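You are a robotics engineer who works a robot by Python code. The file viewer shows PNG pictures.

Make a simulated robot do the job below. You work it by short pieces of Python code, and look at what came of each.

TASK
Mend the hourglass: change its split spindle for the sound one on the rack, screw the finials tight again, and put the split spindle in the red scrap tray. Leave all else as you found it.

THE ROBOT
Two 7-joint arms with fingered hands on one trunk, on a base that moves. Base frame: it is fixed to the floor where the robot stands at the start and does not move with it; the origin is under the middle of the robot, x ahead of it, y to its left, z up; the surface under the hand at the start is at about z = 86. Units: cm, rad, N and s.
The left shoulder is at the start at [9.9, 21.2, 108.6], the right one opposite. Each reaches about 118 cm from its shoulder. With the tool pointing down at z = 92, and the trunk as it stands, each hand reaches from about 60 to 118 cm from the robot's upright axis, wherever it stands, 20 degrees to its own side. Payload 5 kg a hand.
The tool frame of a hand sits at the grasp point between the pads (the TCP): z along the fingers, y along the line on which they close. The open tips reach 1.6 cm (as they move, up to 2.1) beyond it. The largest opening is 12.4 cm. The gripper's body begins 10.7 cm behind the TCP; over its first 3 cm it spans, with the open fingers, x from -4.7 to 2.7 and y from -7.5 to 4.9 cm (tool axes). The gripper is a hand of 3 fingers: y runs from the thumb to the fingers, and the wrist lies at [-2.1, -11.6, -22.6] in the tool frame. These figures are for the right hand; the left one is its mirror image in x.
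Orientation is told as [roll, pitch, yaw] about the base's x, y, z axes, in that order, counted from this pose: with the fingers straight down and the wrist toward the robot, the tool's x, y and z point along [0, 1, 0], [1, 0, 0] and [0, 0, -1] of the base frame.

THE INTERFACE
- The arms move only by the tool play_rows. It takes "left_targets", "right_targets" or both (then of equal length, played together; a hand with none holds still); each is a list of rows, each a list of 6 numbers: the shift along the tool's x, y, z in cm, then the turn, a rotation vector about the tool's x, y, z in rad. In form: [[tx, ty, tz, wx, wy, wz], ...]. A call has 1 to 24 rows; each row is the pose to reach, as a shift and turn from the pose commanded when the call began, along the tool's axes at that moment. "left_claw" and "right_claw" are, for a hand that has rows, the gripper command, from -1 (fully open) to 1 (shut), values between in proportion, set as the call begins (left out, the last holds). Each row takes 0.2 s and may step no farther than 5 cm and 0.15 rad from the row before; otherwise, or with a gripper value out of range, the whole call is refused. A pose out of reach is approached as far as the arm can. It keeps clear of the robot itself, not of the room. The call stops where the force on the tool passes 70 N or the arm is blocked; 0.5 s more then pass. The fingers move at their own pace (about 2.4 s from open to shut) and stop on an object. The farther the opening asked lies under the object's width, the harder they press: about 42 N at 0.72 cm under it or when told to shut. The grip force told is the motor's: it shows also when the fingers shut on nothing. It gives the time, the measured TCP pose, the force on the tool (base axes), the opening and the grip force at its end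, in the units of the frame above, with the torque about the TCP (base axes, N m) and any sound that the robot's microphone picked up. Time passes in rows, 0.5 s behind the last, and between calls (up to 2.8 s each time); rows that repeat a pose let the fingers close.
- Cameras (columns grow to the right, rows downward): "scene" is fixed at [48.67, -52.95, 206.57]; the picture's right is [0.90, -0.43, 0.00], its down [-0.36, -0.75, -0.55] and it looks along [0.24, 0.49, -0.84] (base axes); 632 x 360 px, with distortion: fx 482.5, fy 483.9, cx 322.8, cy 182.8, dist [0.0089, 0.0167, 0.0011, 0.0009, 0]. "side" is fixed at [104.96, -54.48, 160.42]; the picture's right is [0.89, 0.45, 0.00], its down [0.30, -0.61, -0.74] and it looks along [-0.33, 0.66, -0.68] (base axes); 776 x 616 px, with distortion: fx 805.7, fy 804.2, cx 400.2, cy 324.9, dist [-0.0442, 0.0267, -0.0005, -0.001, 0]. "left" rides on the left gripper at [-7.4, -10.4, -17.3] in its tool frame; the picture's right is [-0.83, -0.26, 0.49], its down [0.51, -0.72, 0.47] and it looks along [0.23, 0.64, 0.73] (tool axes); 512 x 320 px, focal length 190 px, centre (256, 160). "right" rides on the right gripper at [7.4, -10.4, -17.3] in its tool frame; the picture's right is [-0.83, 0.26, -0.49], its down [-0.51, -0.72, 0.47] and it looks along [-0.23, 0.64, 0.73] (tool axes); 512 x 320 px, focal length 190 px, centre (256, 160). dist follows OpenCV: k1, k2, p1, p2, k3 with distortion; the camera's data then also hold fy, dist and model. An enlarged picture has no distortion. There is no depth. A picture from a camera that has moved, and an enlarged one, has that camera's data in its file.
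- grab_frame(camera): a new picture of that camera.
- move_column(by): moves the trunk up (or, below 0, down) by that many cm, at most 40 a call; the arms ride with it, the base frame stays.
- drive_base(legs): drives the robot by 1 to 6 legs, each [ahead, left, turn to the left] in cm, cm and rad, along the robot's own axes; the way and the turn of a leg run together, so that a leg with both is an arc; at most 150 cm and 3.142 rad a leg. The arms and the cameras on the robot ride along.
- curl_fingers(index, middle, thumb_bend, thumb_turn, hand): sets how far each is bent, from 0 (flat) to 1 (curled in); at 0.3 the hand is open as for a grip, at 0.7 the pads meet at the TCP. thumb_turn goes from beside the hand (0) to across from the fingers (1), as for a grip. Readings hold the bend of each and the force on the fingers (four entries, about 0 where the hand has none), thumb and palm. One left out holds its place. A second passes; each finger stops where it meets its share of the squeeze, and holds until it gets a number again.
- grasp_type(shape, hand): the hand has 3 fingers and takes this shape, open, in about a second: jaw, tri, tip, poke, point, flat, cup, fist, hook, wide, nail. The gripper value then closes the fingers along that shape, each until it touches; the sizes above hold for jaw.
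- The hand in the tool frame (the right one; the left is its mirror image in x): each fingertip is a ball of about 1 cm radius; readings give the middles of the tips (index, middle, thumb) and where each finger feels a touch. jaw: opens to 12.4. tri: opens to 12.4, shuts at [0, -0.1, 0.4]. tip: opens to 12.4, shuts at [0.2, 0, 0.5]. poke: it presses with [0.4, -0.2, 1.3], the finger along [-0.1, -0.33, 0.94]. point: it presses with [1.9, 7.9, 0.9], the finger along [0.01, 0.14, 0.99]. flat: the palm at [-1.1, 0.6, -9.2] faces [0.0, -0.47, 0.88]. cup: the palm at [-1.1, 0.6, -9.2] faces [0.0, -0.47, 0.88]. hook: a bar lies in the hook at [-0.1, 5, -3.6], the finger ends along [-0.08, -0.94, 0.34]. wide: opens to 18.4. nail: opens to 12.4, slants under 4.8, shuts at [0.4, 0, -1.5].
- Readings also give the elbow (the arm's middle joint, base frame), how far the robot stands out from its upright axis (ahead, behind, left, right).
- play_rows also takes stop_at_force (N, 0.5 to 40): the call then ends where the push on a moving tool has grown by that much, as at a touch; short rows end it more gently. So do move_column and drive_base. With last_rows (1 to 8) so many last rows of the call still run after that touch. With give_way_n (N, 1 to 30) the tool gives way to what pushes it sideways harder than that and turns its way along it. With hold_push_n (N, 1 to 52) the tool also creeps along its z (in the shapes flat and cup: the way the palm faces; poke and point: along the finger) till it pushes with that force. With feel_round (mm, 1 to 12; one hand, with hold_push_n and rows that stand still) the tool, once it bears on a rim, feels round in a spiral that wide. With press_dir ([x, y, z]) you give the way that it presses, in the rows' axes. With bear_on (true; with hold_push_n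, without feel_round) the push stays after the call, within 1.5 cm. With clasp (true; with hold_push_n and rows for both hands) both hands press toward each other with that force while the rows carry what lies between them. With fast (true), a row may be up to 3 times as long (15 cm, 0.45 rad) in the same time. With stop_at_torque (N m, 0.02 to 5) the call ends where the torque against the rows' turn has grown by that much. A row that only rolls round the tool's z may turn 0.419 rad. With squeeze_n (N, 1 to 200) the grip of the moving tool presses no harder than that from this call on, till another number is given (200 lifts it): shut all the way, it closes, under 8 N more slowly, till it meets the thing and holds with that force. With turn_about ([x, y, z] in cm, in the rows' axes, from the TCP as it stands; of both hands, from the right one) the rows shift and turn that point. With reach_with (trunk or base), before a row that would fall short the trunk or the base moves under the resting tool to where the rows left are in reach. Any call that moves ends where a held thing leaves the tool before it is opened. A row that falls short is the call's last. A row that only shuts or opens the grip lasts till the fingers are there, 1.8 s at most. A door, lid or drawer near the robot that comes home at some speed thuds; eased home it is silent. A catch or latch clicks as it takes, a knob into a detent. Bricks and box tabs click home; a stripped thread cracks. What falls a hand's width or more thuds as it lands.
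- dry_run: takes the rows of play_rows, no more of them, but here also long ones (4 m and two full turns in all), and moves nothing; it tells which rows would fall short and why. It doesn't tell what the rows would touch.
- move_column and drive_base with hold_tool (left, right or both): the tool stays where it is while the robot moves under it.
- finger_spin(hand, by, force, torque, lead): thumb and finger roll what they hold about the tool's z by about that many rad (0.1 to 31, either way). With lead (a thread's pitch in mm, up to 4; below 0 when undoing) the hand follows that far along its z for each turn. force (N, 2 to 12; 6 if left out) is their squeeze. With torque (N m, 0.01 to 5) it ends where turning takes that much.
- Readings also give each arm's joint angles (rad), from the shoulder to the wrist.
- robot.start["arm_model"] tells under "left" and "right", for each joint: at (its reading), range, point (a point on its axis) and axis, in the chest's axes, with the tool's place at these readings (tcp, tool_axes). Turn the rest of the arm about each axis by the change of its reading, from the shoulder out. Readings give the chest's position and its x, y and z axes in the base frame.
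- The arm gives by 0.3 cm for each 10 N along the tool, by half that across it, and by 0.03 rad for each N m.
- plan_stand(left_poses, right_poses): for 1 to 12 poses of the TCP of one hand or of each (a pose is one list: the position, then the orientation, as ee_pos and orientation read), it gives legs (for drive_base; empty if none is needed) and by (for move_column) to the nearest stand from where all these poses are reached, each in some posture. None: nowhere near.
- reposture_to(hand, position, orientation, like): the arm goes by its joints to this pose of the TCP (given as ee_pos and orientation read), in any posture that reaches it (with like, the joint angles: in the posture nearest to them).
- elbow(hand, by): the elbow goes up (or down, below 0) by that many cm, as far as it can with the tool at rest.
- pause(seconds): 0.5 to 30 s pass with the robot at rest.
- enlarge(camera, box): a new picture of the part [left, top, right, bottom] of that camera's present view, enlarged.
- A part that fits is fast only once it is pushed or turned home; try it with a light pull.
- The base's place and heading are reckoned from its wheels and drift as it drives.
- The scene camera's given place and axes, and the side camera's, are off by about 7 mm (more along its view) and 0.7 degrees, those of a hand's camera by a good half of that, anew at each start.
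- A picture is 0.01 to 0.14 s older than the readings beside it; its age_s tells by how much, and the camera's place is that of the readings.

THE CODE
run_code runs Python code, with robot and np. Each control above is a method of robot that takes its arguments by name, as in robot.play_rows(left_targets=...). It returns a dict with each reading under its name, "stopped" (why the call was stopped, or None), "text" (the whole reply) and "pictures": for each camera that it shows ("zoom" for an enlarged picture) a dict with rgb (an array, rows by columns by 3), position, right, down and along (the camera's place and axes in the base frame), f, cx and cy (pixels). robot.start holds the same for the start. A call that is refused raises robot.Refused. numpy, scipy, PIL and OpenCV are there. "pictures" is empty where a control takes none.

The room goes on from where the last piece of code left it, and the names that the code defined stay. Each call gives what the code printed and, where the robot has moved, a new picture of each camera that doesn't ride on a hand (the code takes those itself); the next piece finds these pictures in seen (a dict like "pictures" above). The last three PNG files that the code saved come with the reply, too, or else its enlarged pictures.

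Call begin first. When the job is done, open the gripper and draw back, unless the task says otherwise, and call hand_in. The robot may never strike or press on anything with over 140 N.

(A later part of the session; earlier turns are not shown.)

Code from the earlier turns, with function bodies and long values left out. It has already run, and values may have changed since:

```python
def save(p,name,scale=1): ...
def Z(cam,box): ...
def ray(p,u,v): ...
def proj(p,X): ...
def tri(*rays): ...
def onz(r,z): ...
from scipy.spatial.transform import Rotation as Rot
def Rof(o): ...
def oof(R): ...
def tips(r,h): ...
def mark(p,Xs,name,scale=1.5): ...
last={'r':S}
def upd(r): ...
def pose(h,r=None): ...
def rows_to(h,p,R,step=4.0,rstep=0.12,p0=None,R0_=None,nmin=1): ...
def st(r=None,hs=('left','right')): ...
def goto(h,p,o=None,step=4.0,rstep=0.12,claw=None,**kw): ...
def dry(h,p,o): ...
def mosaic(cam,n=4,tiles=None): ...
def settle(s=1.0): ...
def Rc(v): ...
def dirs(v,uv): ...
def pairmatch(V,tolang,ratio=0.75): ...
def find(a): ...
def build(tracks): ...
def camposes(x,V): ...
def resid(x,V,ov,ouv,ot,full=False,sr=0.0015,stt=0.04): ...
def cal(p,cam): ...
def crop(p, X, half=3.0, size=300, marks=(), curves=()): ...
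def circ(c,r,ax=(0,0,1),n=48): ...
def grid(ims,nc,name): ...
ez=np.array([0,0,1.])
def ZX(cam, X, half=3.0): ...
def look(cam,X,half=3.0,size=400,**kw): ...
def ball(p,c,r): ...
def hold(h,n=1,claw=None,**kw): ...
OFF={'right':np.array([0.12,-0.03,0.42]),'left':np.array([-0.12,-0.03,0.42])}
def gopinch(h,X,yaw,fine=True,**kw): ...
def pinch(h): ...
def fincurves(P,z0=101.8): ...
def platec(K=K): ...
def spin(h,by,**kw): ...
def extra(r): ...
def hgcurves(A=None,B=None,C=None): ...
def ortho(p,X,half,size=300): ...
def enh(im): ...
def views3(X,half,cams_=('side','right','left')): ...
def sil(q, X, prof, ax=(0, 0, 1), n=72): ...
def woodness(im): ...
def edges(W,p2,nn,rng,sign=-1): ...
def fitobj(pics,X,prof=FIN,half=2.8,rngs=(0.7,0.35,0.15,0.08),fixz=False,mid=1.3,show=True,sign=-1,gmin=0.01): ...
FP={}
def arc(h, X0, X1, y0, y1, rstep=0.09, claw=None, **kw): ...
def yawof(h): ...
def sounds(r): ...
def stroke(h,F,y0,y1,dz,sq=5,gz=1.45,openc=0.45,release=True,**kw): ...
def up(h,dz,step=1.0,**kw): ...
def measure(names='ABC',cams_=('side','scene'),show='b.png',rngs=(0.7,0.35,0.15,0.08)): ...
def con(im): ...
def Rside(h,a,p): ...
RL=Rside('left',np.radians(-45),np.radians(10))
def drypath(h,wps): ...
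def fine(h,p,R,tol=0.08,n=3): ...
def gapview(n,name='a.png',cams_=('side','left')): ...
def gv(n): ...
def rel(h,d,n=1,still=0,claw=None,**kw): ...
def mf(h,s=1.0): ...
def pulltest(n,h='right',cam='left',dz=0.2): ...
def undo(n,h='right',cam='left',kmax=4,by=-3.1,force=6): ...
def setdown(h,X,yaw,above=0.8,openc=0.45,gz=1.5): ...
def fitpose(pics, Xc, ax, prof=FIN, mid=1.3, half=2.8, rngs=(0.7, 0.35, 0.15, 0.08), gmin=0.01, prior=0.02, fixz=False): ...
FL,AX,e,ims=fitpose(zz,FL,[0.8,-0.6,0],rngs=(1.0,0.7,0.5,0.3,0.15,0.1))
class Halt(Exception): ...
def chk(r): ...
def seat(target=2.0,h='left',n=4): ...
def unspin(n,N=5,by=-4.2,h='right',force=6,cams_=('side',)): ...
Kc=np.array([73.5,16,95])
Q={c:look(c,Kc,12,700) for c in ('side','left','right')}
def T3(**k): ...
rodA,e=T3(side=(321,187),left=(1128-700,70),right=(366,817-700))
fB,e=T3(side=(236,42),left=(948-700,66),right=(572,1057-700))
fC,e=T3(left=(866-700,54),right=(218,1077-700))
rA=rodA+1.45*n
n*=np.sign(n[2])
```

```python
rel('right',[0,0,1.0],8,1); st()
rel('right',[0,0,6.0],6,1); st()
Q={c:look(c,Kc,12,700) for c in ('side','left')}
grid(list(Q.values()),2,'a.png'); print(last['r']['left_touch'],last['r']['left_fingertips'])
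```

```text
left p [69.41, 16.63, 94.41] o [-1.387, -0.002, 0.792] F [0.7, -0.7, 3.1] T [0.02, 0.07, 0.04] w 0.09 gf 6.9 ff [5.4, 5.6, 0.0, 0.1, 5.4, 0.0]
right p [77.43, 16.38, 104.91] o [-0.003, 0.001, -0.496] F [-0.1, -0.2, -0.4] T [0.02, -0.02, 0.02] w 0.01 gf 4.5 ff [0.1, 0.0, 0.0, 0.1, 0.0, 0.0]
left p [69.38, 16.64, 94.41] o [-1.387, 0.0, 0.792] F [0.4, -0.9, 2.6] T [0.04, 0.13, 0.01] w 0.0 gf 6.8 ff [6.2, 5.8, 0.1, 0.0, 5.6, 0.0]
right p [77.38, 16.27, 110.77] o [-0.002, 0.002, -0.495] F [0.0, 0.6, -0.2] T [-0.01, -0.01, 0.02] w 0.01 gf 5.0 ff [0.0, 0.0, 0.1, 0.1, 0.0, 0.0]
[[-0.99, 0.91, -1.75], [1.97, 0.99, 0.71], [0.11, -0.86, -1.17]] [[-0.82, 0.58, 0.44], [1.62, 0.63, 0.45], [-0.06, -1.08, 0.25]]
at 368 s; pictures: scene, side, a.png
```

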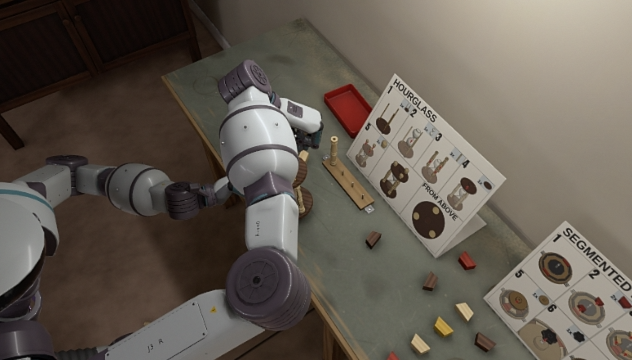

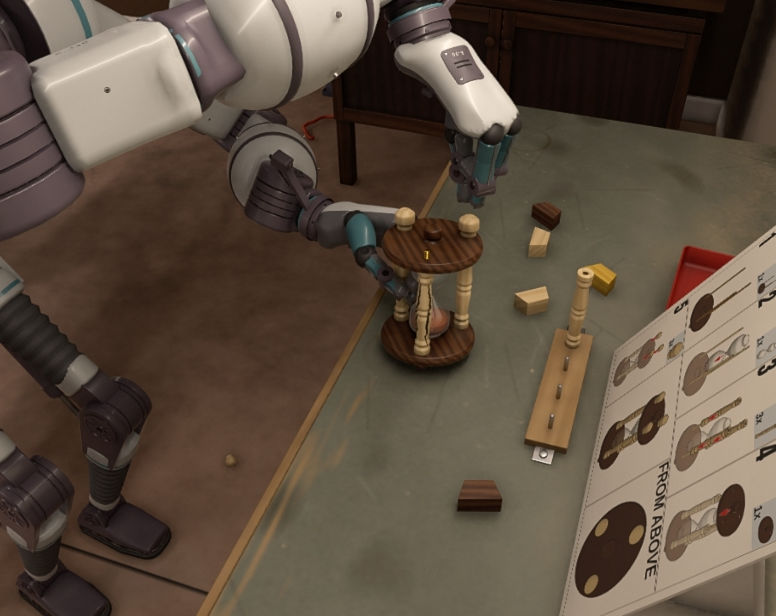

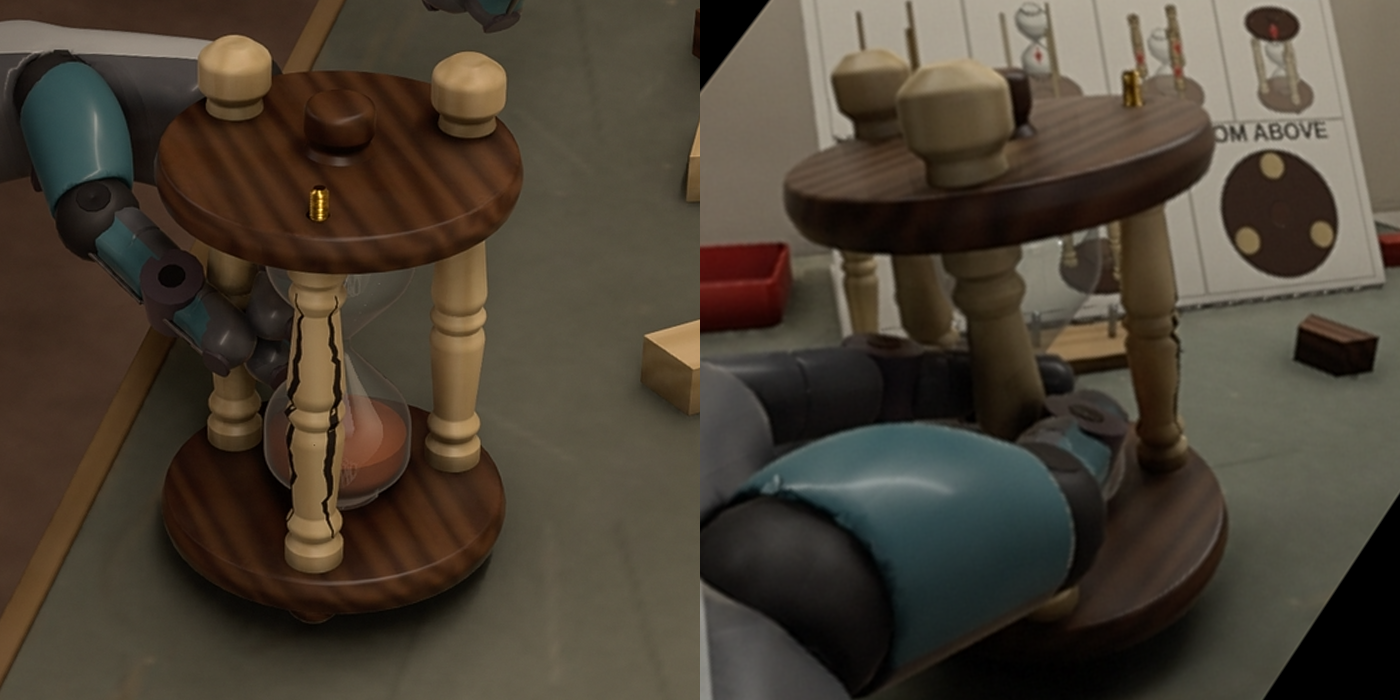

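```python
def rotabout(h,c,w,n=10,**kw):
    a,Ra=pose(h); rows=[]
    for i in range(1,n+1):
        Qm=Rot.from_rotvec(np.array(w)*i/n).as_matrix(); p=c+Qm@(a-c)
        rows.append(list(map(float,np.r_[Ra.T@(p-a),Ra.T@np.array(w)*i/n])))
    r=upd(robot.play_rows(**{h+'_targets':rows},**kw)); sounds(r); return r
c0=np.array([69.03,16.91,86.05]); w=np.array([0.966,0.257,0])
rotabout('left',c0,w*0.08,8); print(mf('left'),last['r']['left_ft_torque'],last['r']['left_finger forces'])
rotabout('left',c0,w*0.06,8); print(mf('left'),last['r']['left_ft_torque'],last['r']['left_finger forces'])
Q={c:look(c,Kc,12,700) for c in ('side','left')}
grid(list(Q.values()),2,'a.png'); print(last['r']['left_touch'],last['r']['left_fingertips'])
```

```text
[-0.21 -1.15  0.44] [0.01, 0.07, 0.0] [3.3, 3.2, 0.0, 0.1, 3.4, 0.0]
[-0.07  2.11  2.99] [-0.05, 0.05, 0.01] [3.6, 4.2, 0.0, 0.1, 0.2, 0.1]
[[-0.99, 1.05, -1.98], [2.08, 0.93, 0.89], None] [[-0.9, 0.6, 0.56], [1.51, 0.4, 0.36], [-0.04, -0.93, 0.33]]
at 374 s; pictures: scene, side, a.png
```

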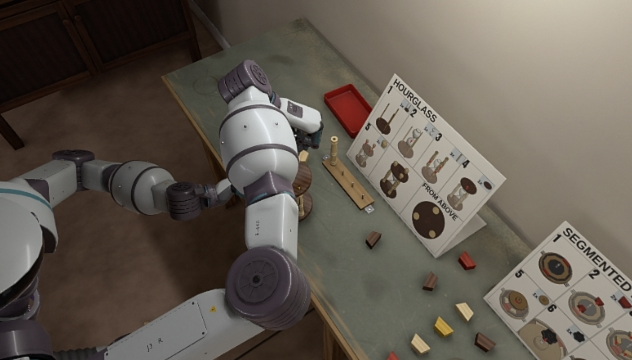

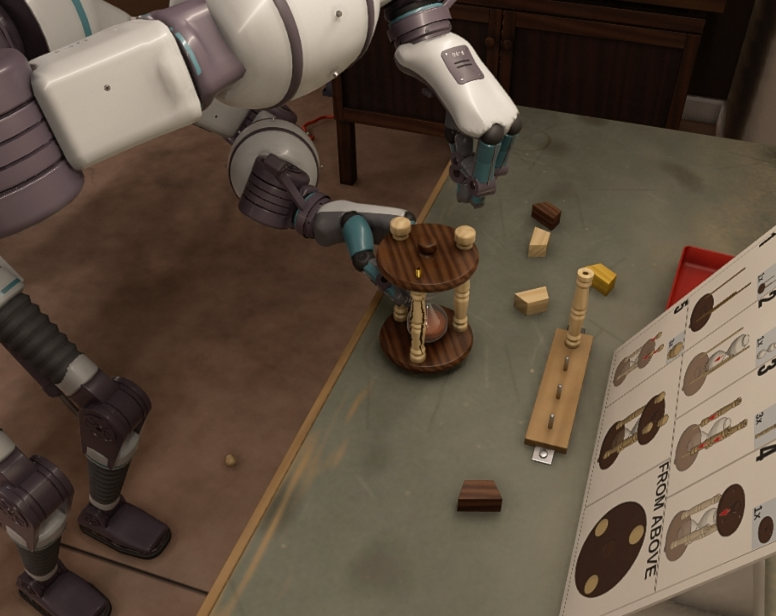

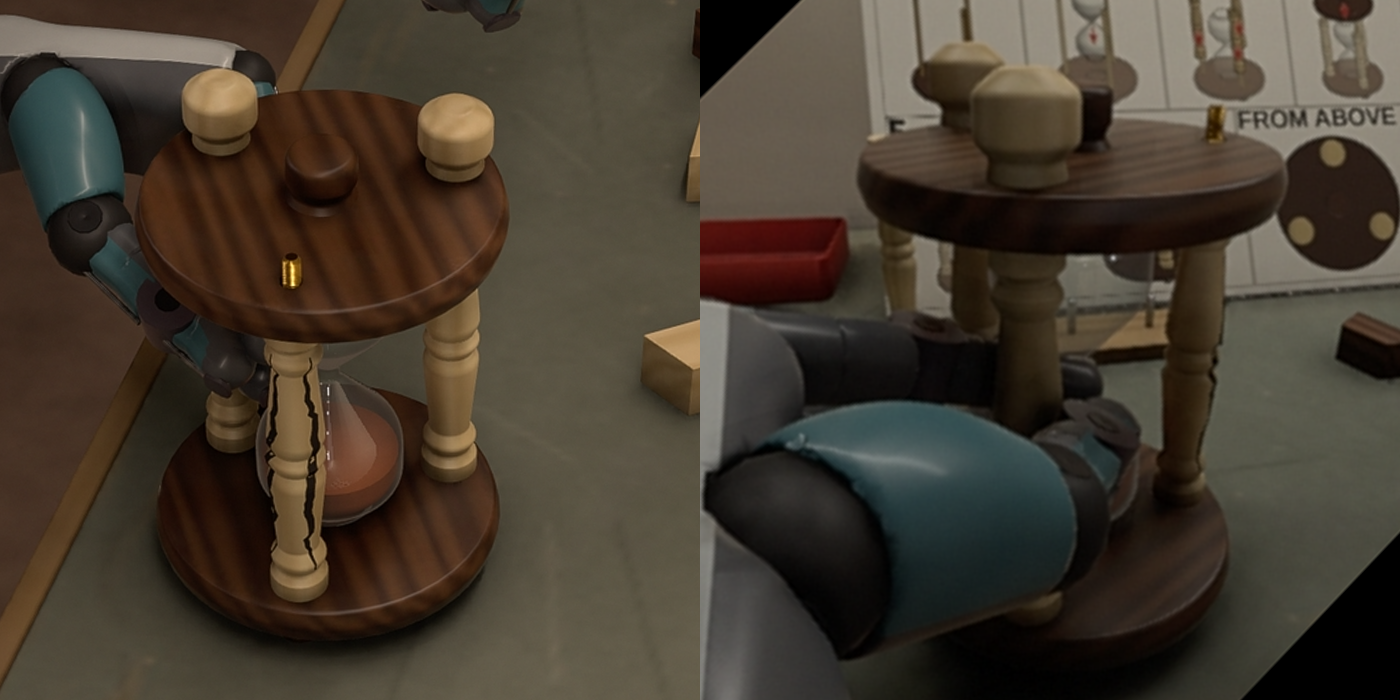

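```python
zl=pose('left')[1][:,2]; back=-zl*[1,1,0]; back/=np.linalg.norm(back)
for c,d in ((0.85,0.3),(0.7,0.7),(0.55,0.7),(0.42,0.7)):
    hold('left',3,c); r=rel('left',back*d,2,1); print(r['left_gripper_width'],r['left_finger forces'],r['left_wrist_force'],r.get('left_touch'))
rel('left',back*3,4,1,stop_at_force=3); st()
hold('right',3,0.45); goto('right',[76,0,115],[0,0,0.1]); goto('right',[72,-16,114],[0,0,0.2]); settle()
Q={c:look(c,Kc,12,700) for c in ('side','left')}
grid(list(Q.values()),2,'a.png')
FP['B']=np.array([68.9,16.9,101.86]);FP['C']=np.array([76.6,18.6,101.9])
zz=measure('BC')
```

```text
0.57 [0.1, 1.7, 0.0, 0.1, 0.0, 0.0] [-0.3, 0.8, 1.4] [None, [2.15, 1.28, 0.84], None]
1.95 [0.0, 0.0, 0.0, 0.0, 0.1, 0.0] [-0.2, 0.0, 0.3] None
2.66 [0.0, 0.0, 0.0, 0.0, 0.0, 0.0] [0.4, 0.8, 0.1] None
3.37 [0.0, 0.0, 0.0, 0.0, 0.1, 0.1] [0.0, 0.9, -0.1] None
left p [65.7, 19.19, 94.26] o [-1.271, -0.068, 0.79] F [0.2, -0.1, 0.3] T [0.01, 0.0, 0.04] w 3.37 gf 0.1 ff [0.0, 0.0, 0.1, 0.0, 0.1, 0.0]
right p [77.42, 16.27, 110.74] o [-0.002, 0.002, -0.495] F [0.4, -0.6, -0.2] T [0.01, 0.0, 0.01] w 0.01 gf 5.1 ff [0.0, 0.0, 0.1, 0.0, 0.0, 0.0]
B [ 68.73  17.03 101.85] 0.013
C [ 76.55  18.52 101.95] 0.012
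K [ 73.11  15.06 101.91] ang [np.float64(-80.2), np.float64(155.8), np.float64(45.1)]
at 392 s; pictures: scene, side, a.png, b.png
```

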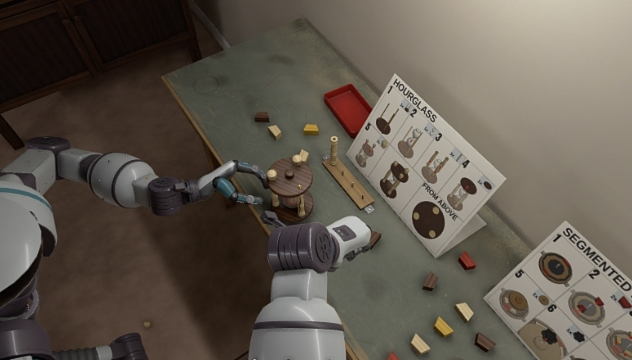

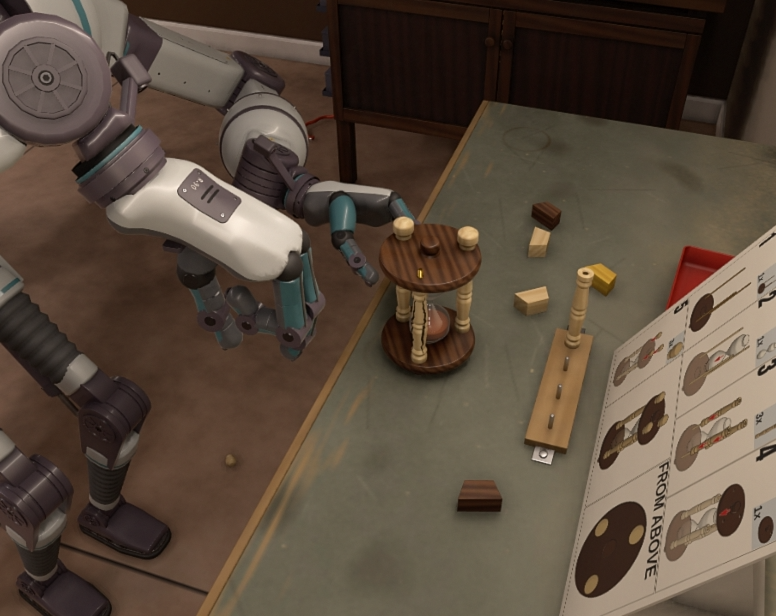

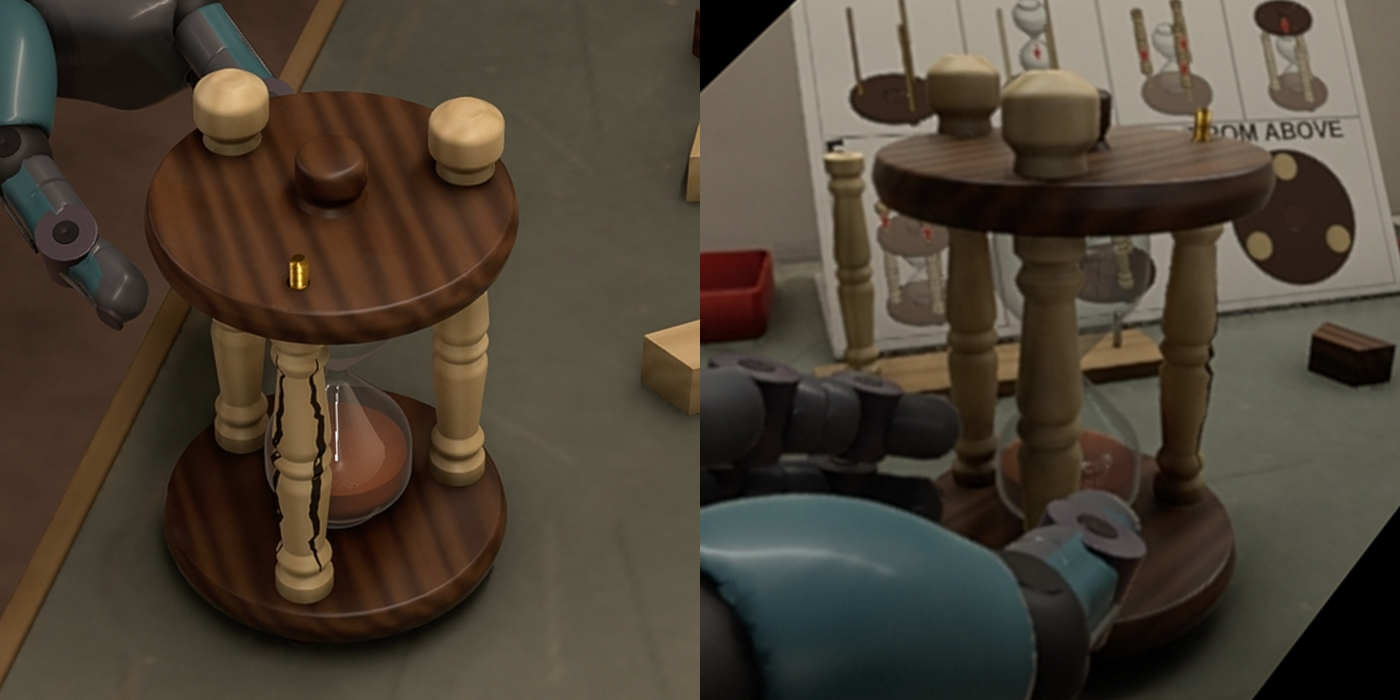

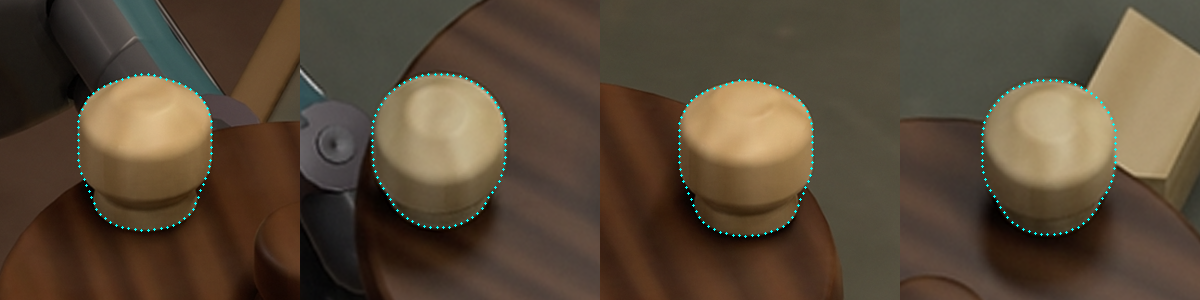

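```python
r=upd(robot.grasp_type(shape='tri',hand='right')); print(r['right_fingertips'],r['right_gripper_width'])
for c in (0.0,0.4,0.55,0.7,0.85,0.45):
    r=hold('right',6,c); print(c,r['right_fingertips'],r['right_gripper_width'],r['right_bend'])
p,R=pose('right'); T=tips(last['r'],'right')
grid([look(c,p+2*ez,7,600,curves=[circ(p-0.4*ez,1.25)],marks=T) for c in ('side','right')],2,'a.png')
```

```text
[[1.21, 6.86, 0.46], [-1.32, 6.64, 0.6], [0.06, -7.17, 0.28]] 11.71
0.0 [[1.2, 3.98, 0.51], [-1.26, 4.15, 0.53], [-0.01, -4.15, 0.44]] 6.17 [0.5, 0.5, 0.51, 1.0]
0.4 [[1.12, 2.82, 0.52], [-1.34, 2.85, 0.51], [-0.08, -3.07, 0.44]] 3.71 [0.58, 0.58, 0.58, 1.0]
0.55 [[1.26, 2.24, 0.45], [-1.13, 2.33, 0.42], [0.02, -2.55, 0.33]] 2.94 [0.61, 0.61, 0.6, 1.0]
0.7 [[1.18, 1.9, 0.5], [-1.22, 1.88, 0.51], [-0.04, -1.98, 0.47]] 1.86 [0.64, 0.64, 0.64, 1.0]
0.85 [[1.21, 1.31, 0.62], [-1.15, 1.45, 0.54], [-0.04, -1.62, 0.33]] 0.92 [0.67, 0.67, 0.67, 1.0]
0.45 [[1.18, 2.71, 0.5], [-1.25, 2.7, 0.52], [0.01, -2.77, 0.42]] 3.4 [0.59, 0.59, 0.59, 1.0]
at 406 s; pictures: scene, side, a.png
```

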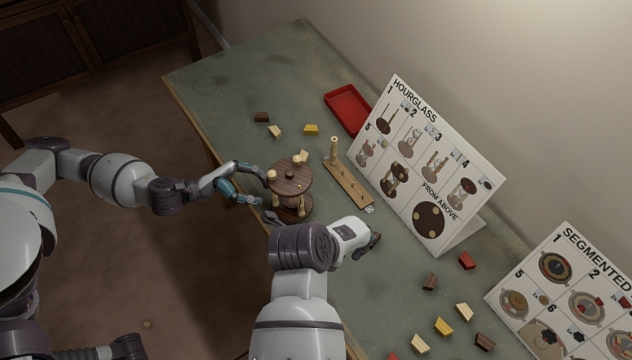

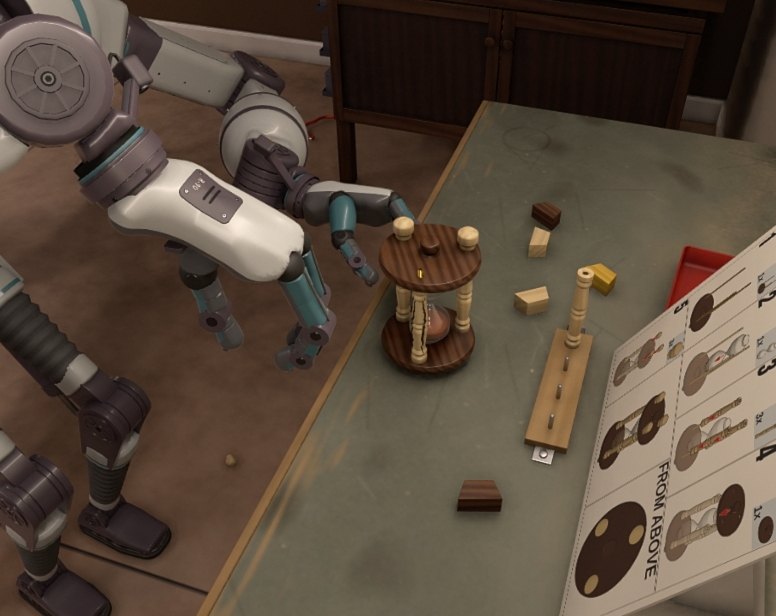

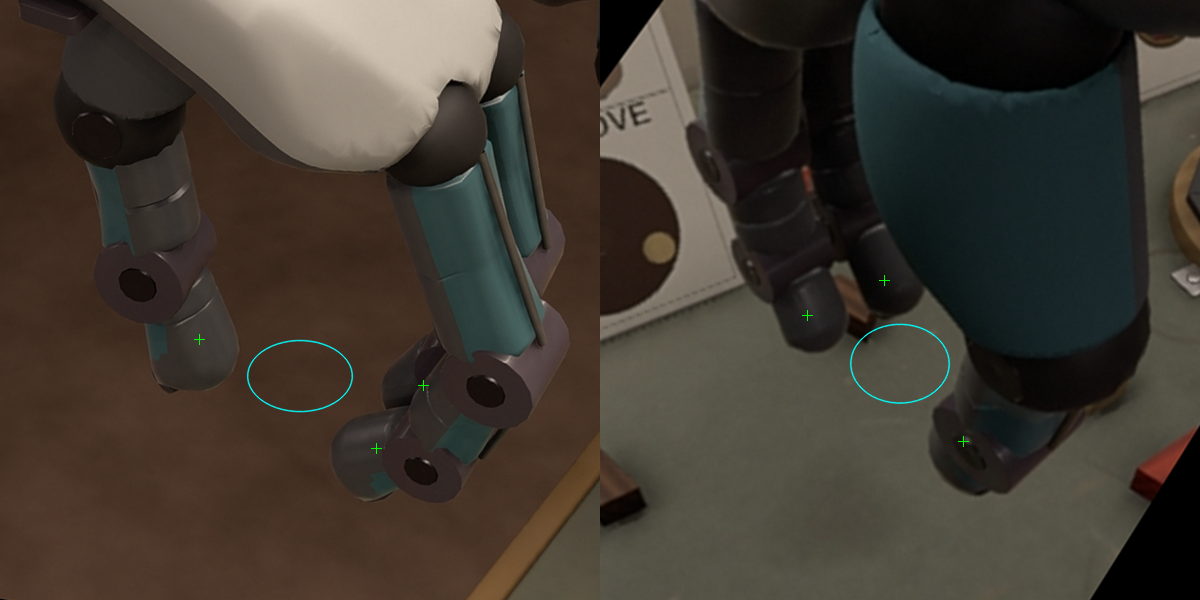

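```python
print(drypath('left',[([64,26,97],pose('left')[1]),([68,38,106],RL),([64,50,108],[-0.5,0,0.4]),([55,60,106],[0,0,0.3]),([42,62,100],[0,0,0.6]),([36,58,75],[0,0,0.79]),([25,50,50],[0,0,0.79])]))
print(drypath('right',[([62,-35,114],[0,-0.2,0.1]),([50,-50,110],[0,-0.2,-0.3])]))
```

```text
every row is in reach
every row is in reach
at 406 s; pictures: scene, side
```

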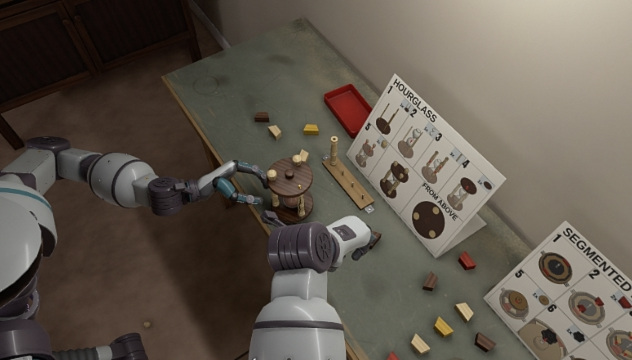

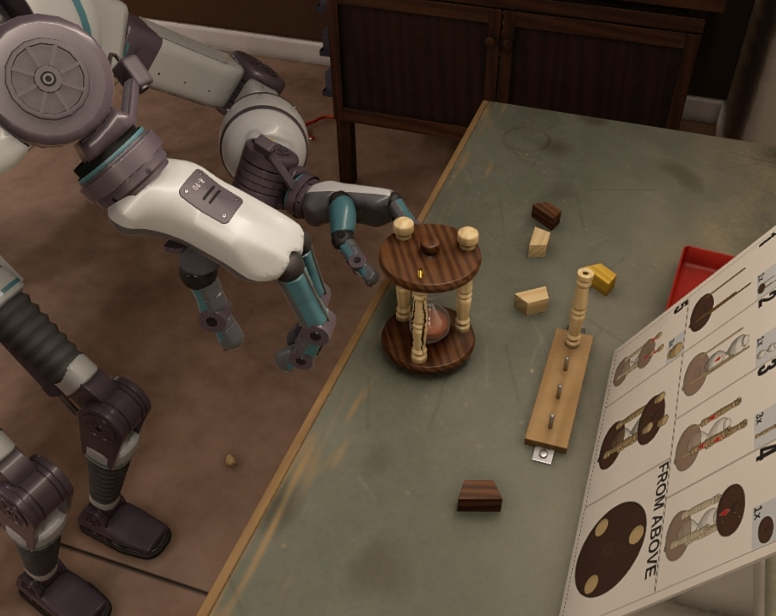

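```python
def go(h,p,o=None,tol=1.0,**kw):
    r=chk(goto(h,p,o,**kw))
    e=np.linalg.norm(pose(h)[0]-np.array(p))
    if e>tol: print(r['text']); raise Halt('short by %.1f'%e)
    return r
def path(h,wps,**kw):
    t=drypath(h,wps)
    if 'every row' not in t: raise Halt(t)
    for p,o in wps:
        r=go(h,p,o,**kw); print(h,r[h+'_ee_pos'],r[h+'_orientation'],'elbow',r[h+'_elbow'],r[h+'_joint angles'])
path('right',[([62,-35,114],[0,-0.2,0.1]),([50,-50,110],[0,-0.2,-0.3])],step=3)
go('left',[64,26,97],pose('left')[1],step=1.5,stop_at_force=4)
path('left',[([68,38,106],RL),([64,50,108],[-0.5,0,0.4]),([55,60,106],[0,0,0.3]),([42,62,100],[0,0,0.6]),([36,58,75],[0,0,0.79]),([25,50,50],[0,0,0.79])],step=3)
```

```text
right [61.76, -35.06, 113.97] [0.0, -0.201, 0.1] elbow [16.26, -68.29, 120.07] [2.391, 1.471, -1.426, 2.285, -1.848, 1.234, -2.367]
right [50.13, -49.95, 110.04] [-0.001, -0.202, -0.301] elbow [-1.88, -67.71, 115.16] [2.379, 1.866, -1.408, 2.431, -1.955, 1.335, -2.269]
left [67.91, 37.96, 105.97] [-1.389, -0.004, 0.78] elbow [5.1, 67.12, 104.21] [0.073, 1.262, 0.394, 2.299, 0.232, -0.51, 2.532]
left [63.92, 49.86, 107.83] [-0.504, -0.001, 0.402] elbow [7.49, 68.94, 114.61] [-0.344, 1.449, 1.164, 2.039, 1.457, -1.058, 0.963]
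left [55.08, 60.0, 106.18] [-0.001, -0.002, 0.3] elbow [3.54, 68.63, 111.85] [-0.344, 1.351, 1.267, 2.089, 1.262, -1.412, 0.586]
left [41.81, 62.21, 99.92] [0.002, 0.004, 0.593] elbow [-8.89, 64.17, 104.43] [-0.412, 1.035, 1.342, 2.328, 1.089, -1.541, 0.754]
left [36.37, 57.89, 74.78] [0.0, 0.002, 0.8] elbow [-16.85, 57.22, 97.91] [-0.461, 0.798, 0.752, 2.398, 0.469, -1.264, 1.086]
left [25.02, 50.03, 50.12] [-0.002, -0.003, 0.791] elbow [-25.12, 42.36, 90.34] [-0.422, 0.438, 0.283, 2.15, -0.113, -0.853, 1.141]
at 426 s; pictures: scene, side
```

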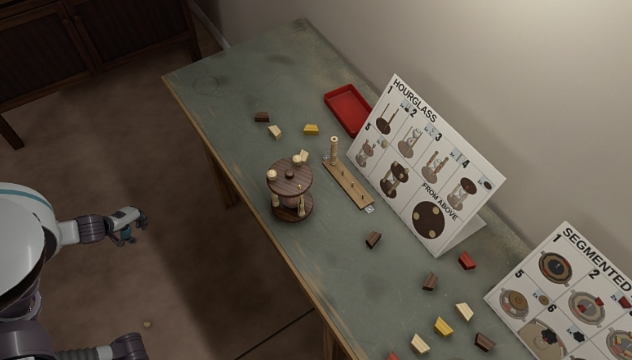

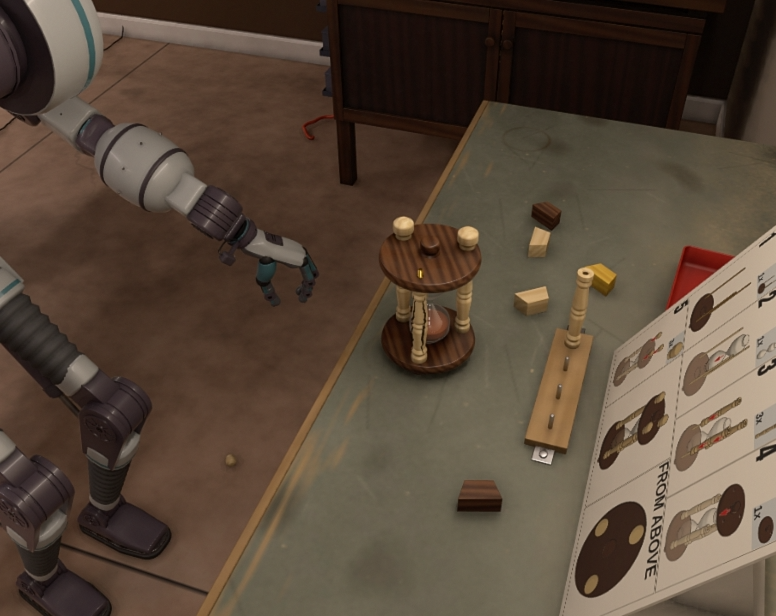

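```python
for i in range(2):
    r=upd(robot.move_column(by=-12,stop_at_force=10)); sounds(r); print(r['chest position'],r['chest axes'][0],r['stands out'],r['left_ee_pos'],r['right_ee_pos'],r['trunk travel left (down, up)'],r['robot x, y, heading'])
    chk(r)
for yaw in (0.79,-0.78): print(drypath('left',[([FL[0],FL[1],20],[0,0,yaw]),([FL[0],FL[1],1.6],[0,0,yaw])]))
```

```text
[8.89, 0.09, 106.85] [0.7917, -0.0001, -0.6109] [56.5, 33.0, 57.4, 71.6] [25.02, 49.99, 38.14] [50.24, -49.83, 98.11] [-24.4, 31.9] [0.25, -0.13, -0.001]
[12.75, -0.13, 93.92] [0.7179, 0.0, -0.6961] [56.5, 31.4, 57.4, 64.5] [25.06, 50.09, 26.09] [50.25, -49.91, 86.01] [-12.4, 43.9] [0.25, -0.13, -0.001]
every row is in reach
every row is in reach
at 442 s; pictures: scene, side
```

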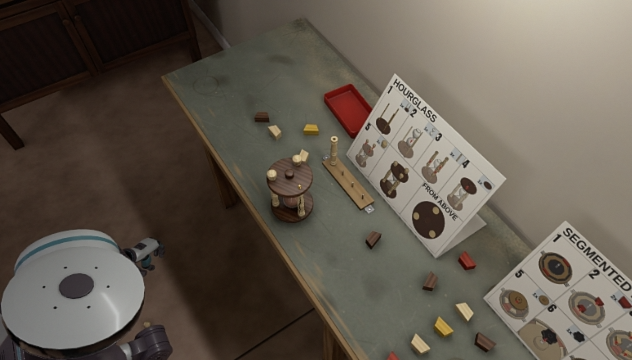

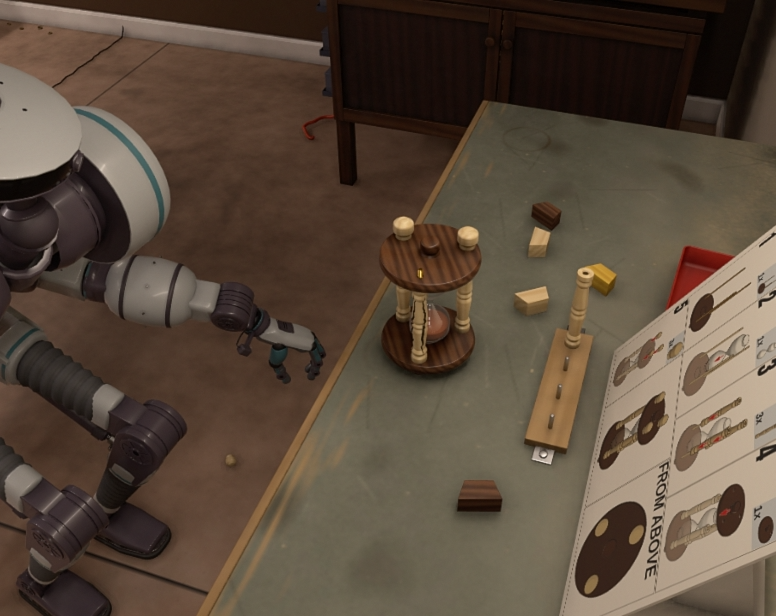

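```python
upd(robot.grasp_type(shape='tip',hand='left')); hold('left',6,0.35)
path('left',[([FL[0]+3,FL[1]+6,18],[0,0,-0.3]),([FL[0],FL[1],7],[0,0,-0.78])],step=3)
settle(); print(last['r']['left_fingertips'],last['r']['left_gripper_width'])
zz=[ZX(c,FL,3) for c in ('side','left')]
FL2,AX2,e,ims=fitpose(zz,FL,AX*[1,1,0],rngs=(0.7,0.5,0.3,0.15,0.1)); print(FL2,AX2,e)
FL3,AX3,e,ims3=fitpose(zz[1:],FL*[1,1,0]+1.24*ez,AX*[1,1,0],rngs=(0.7,0.5,0.3,0.15,0.1),fixz=True); print(FL3,AX3,e)
grid(ims+ims3+[crop(zz[1],FL,2.8,300)['raw']],4,'a.png')
```

```text
left [14.14, 43.31, 18.07] [0.005, -0.006, -0.306] elbow [-18.93, 53.49, 78.51] [-0.503, 0.73, 0.08, 1.892, 0.161, 0.045, 0.302]
left [10.95, 37.28, 7.11] [-0.004, 0.005, -0.779] elbow [-9.22, 57.23, 70.73] [-0.148, 0.88, -0.405, 1.625, -0.003, 0.18, 0.204]
[[-0.09, 2.98, 0.46], [1.32, -0.55, -5.72], [-0.03, -3.11, 0.42]] 3.99
[11.24 37.16  1.54] [ 0.74 -0.4   0.54] 0.02508334741013659
[11.14 36.74  1.24] [ 0.7  -0.7  -0.11] 0.013254923385792514
at 451 s; pictures: scene, side, a.png
```

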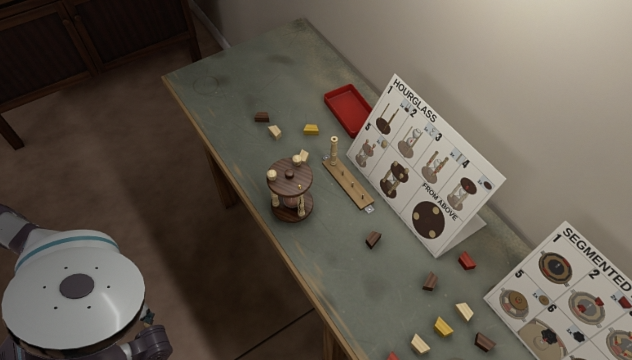

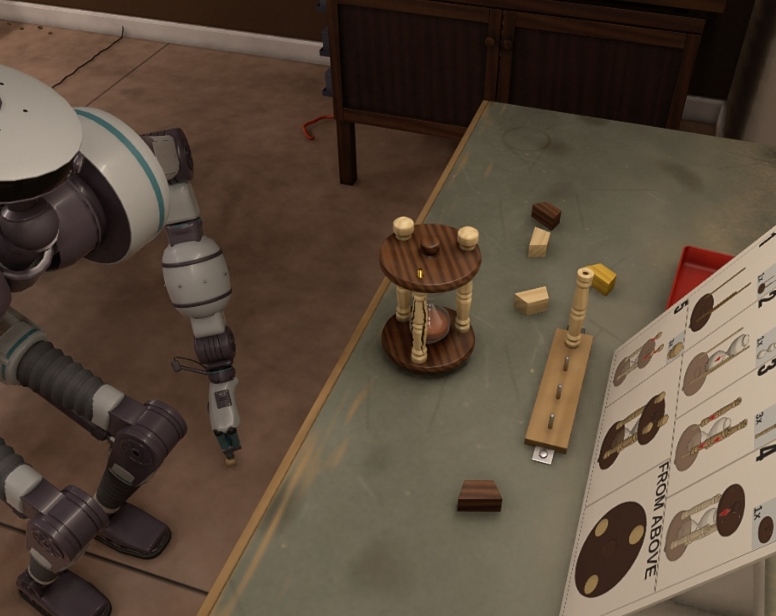

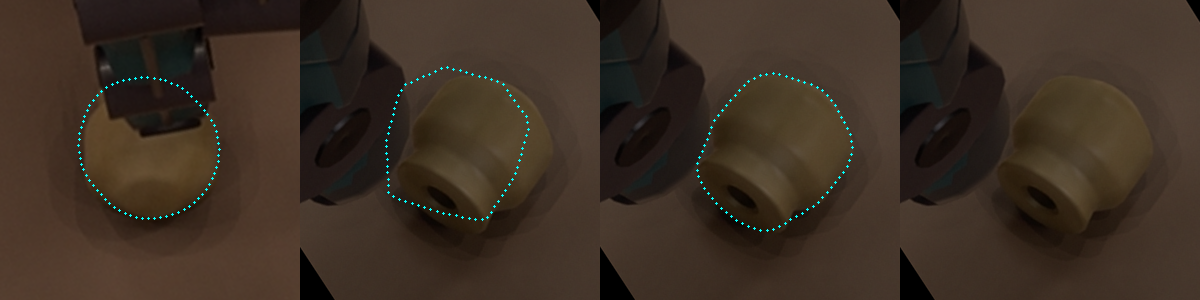

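```python
zA=zz[1]
go('left',[FL[0]+1,FL[1]+9,8],[0,0,-1.4],step=2); settle(); zB=ZX('left',FL3,3)
go('left',[FL[0]+10,FL[1]+6,8],[0,0,-0.3],step=2); settle(); zC=ZX('left',FL3,3)
FL4,AX4,e,ims=fitpose([zA,zB,zC],FL3,AX*[1,1,0],rngs=(0.7,0.5,0.3,0.15,0.1)); print(FL4,AX4,e)
grid(ims,3,'a.png')
```

```text
[10.98 36.8   1.44] [ 0.7  -0.71  0.07] 0.02553907547313509
at 458 s; pictures: scene, side, a.png
```

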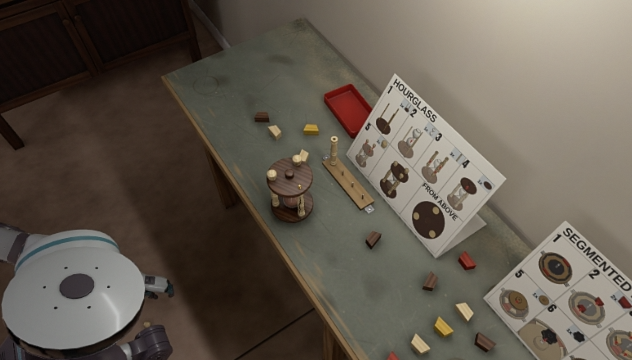

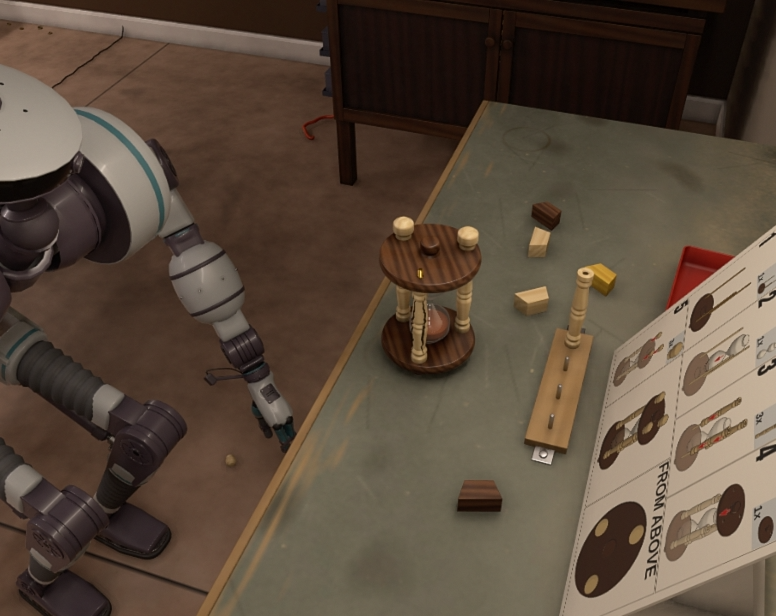

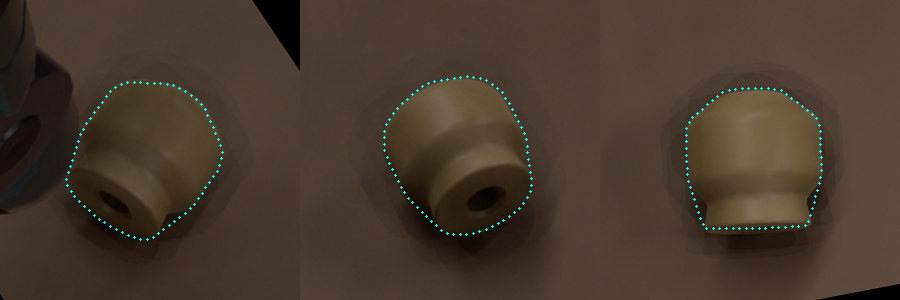

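```python
FL=np.array([11.04,36.8,1.33]); OFF['left']=np.array([-0.06,-0.05,0.44])
chk(gopinch('left',FL+5*ez,-0.79,step=2)); chk(gopinch('left',FL+2.2*ez,-0.79,step=1))
gopinch('left',FL+0.0*ez,-0.79,step=0.4,stop_at_force=2.5); st(hs=['left']); print(pinch('left'),mf('left'))
T=tips(last['r'],'left')
grid([look(c,FL,4,500,marks=list(T)+[FL]) for c in ('side','left')],2,'a.png')
```

```text
left p [11.23, 36.87, 1.8] o [0.001, -0.004, -0.794] F [0.3, 0.3, -0.4] T [0.0, -0.01, 0.02] w 3.99 gf 0.0 ff [0.0, 0.1, 0.0, 0.1, 0.0, 0.1]
[11.14 36.87  1.36] [0.14 0.   0.16]
at 474 s; pictures: scene, side, a.png
```

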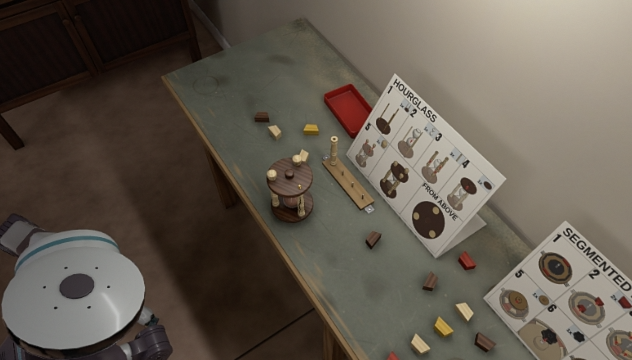

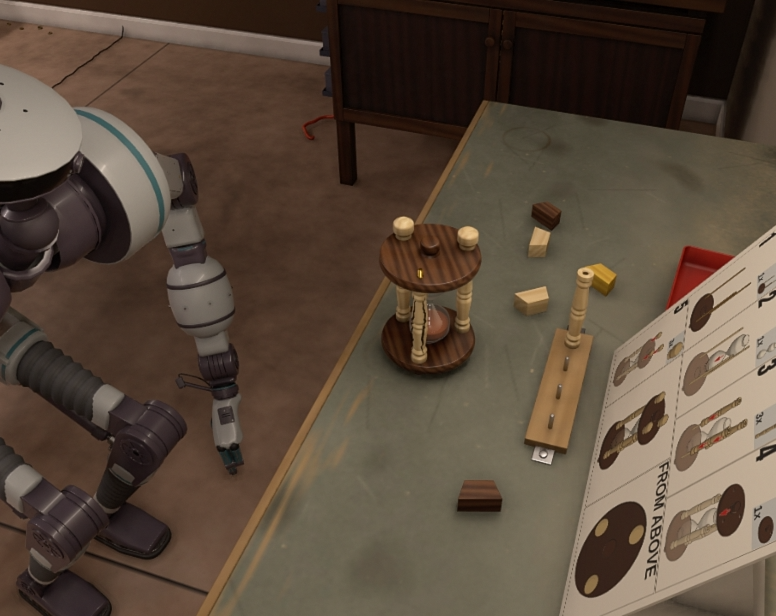

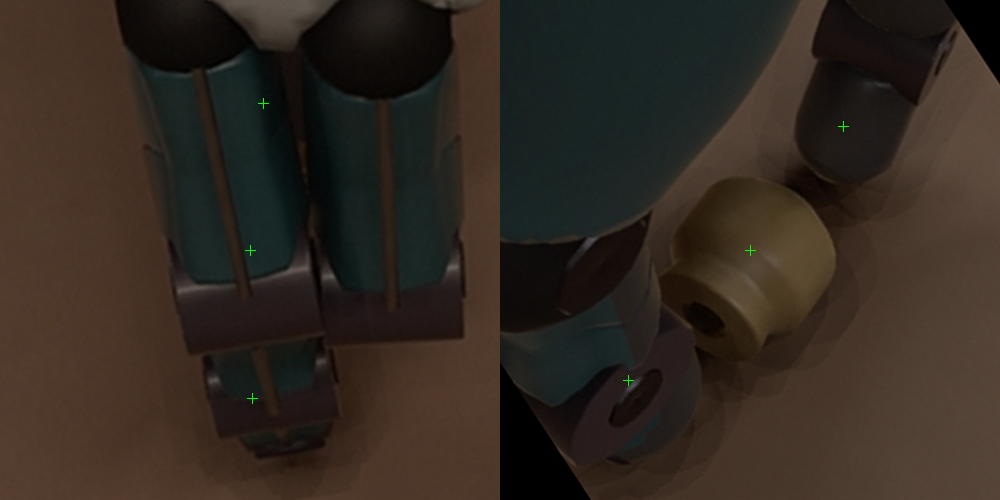

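```python
rel('left',[-0.13,-0.13,-0.05],1,2); settle(0.5); print(pinch('left'))
T=tips(last['r'],'left'); ims=[look('left',FL,4,400,marks=list(T)+[FL])]
r=hold('left',8,1.0,squeeze_n=5); r=settle(1); print(r['left_gripper_width'],r['left_fingertips'],r['left_touch'],r['left_finger forces'])
ims.append(look('left',FL,4,400))
rel('left',[0,0,1.0],3,1)
for i in range(3):
    r=settle(4); print(r['left_gripper_width'],r['left_fingertips'],r.get('left_touch'),r['left_finger forces'])
ims.append(look('left',FL+ez,4,400))
grid(ims,3,'a.png')
```

```text
[11.04 36.83  1.38]
1.73 [[-0.24, 1.63, 0.66], [1.37, -0.38, -6.81], [0.04, -2.33, 0.41]] [[-0.24, 1.04, 0.5], None, [0.01, -1.46, 0.43]] [5.4, 0.0, 0.1, 0.1, 5.4, 0.1]
1.97 [[-0.23, 1.79, 0.43], [1.28, -0.33, -6.92], [-0.09, -2.29, 0.28]] [[-0.1, 1.17, 0.49], None, [-0.08, -1.44, 0.4]] [5.4, 0.0, 0.0, 0.0, 5.4, 0.0]
1.97 [[-0.23, 1.79, 0.43], [1.28, -0.33, -6.92], [-0.09, -2.29, 0.28]] [[-0.19, 1.11, 0.48], None, [-0.1, -1.43, 0.45]] [5.5, 0.0, 0.0, 0.1, 5.3, 0.1]
1.85 [[-0.23, 1.79, 0.43], [1.28, -0.33, -6.92], [-0.02, -2.29, 0.41]] [[-0.21, 0.97, 0.53], None, [-0.11, -1.51, 0.42]] [5.6, 0.1, 0.0, 0.0, 5.6, 0.0]
at 492 s; pictures: scene, side, a.png
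```

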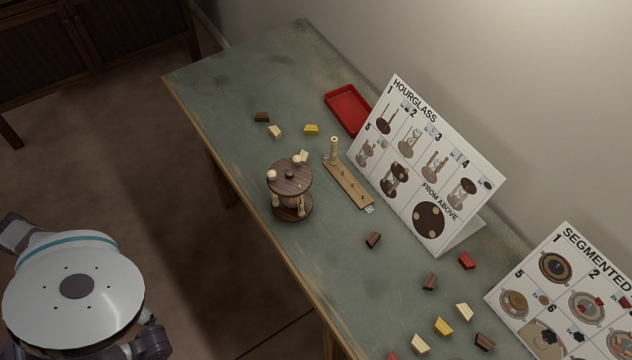

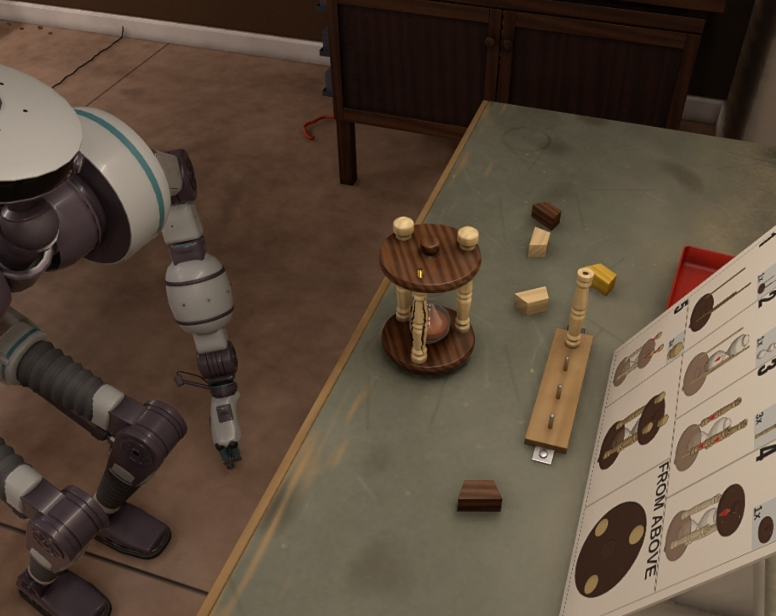

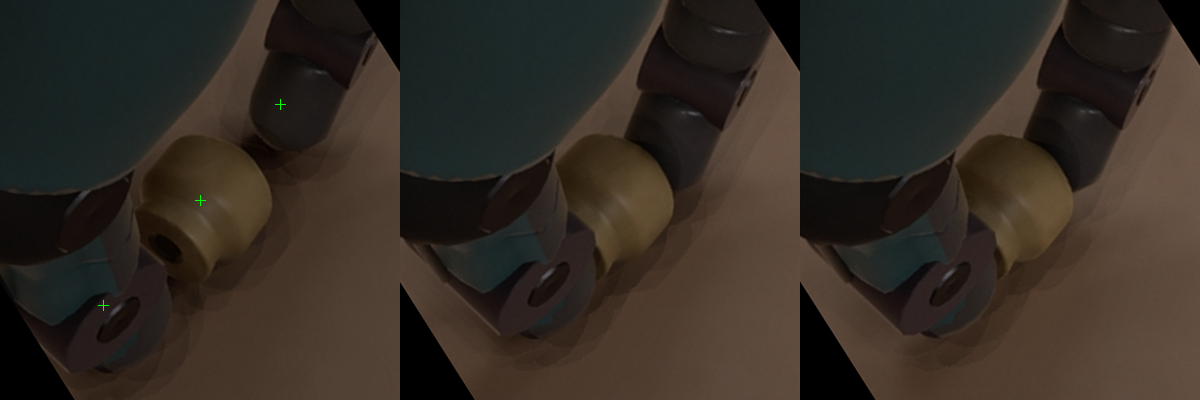

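```python
def gs(h):
    r=last['r']; print('  grip',r[h+'_gripper_width'],r[h+'_fingertips'],r[h+'_finger forces'])
path('left',[([FL[0]+1,FL[1]+1,10],[0,0,-0.79]),([22,48,24],[0,0,-0.2])],step=1.5,rstep=0.06); gs('left')
for i in range(2):
    r=chk(upd(robot.move_column(by=12,stop_at_force=10))); print(r['chest position'],r['left_ee_pos'],r['right_ee_pos']); gs('left')
print(drypath('left',[([34,58,72],[0,0,0.2]),([42,62,98],[0,0,0.2]),([58,62,100],[0,0,0]),([75,62,95],[0,0,-0.8]),([75,62,87.7],[0,0,-0.8])]))
```

```text
left [11.88, 37.98, 9.89] [-0.001, 0.0, -0.785] elbow [-8.83, 58.83, 73.01] [-0.208, 0.929, -0.36, 1.7, 0.052, 0.161, 0.173]
left [22.19, 47.99, 24.09] [0.0, 0.006, -0.202] elbow [-15.58, 57.21, 81.82] [-0.559, 0.833, 0.244, 2.011, 0.311, -0.094, 0.386]
  grip 1.66 [[-0.31, 1.87, 0.66], [1.28, -0.33, -6.92], [-0.03, -2.24, 0.41]] [5.3, 0.1, 0.0, 0.2, 5.4, 0.0]
[9.03, 0.0, 106.65] [22.23, 47.97, 35.97] [50.2, -49.89, 97.94]
  grip 1.76 [[-0.34, 1.81, 0.59], [1.28, -0.33, -6.92], [-0.11, -2.24, 0.5]] [5.7, 0.0, 0.1, 0.1, 5.8, 0.0]
[6.64, -0.09, 118.03] [22.14, 47.9, 48.17] [50.14, -49.96, 109.96]
  grip 1.76 [[-0.34, 1.81, 0.59], [1.28, -0.33, -6.92], [-0.11, -2.24, 0.5]] [5.7, 0.0, 0.0, 0.1, 6.0, 0.0]
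every row is in reach
at 512 s; pictures: scene, side
```

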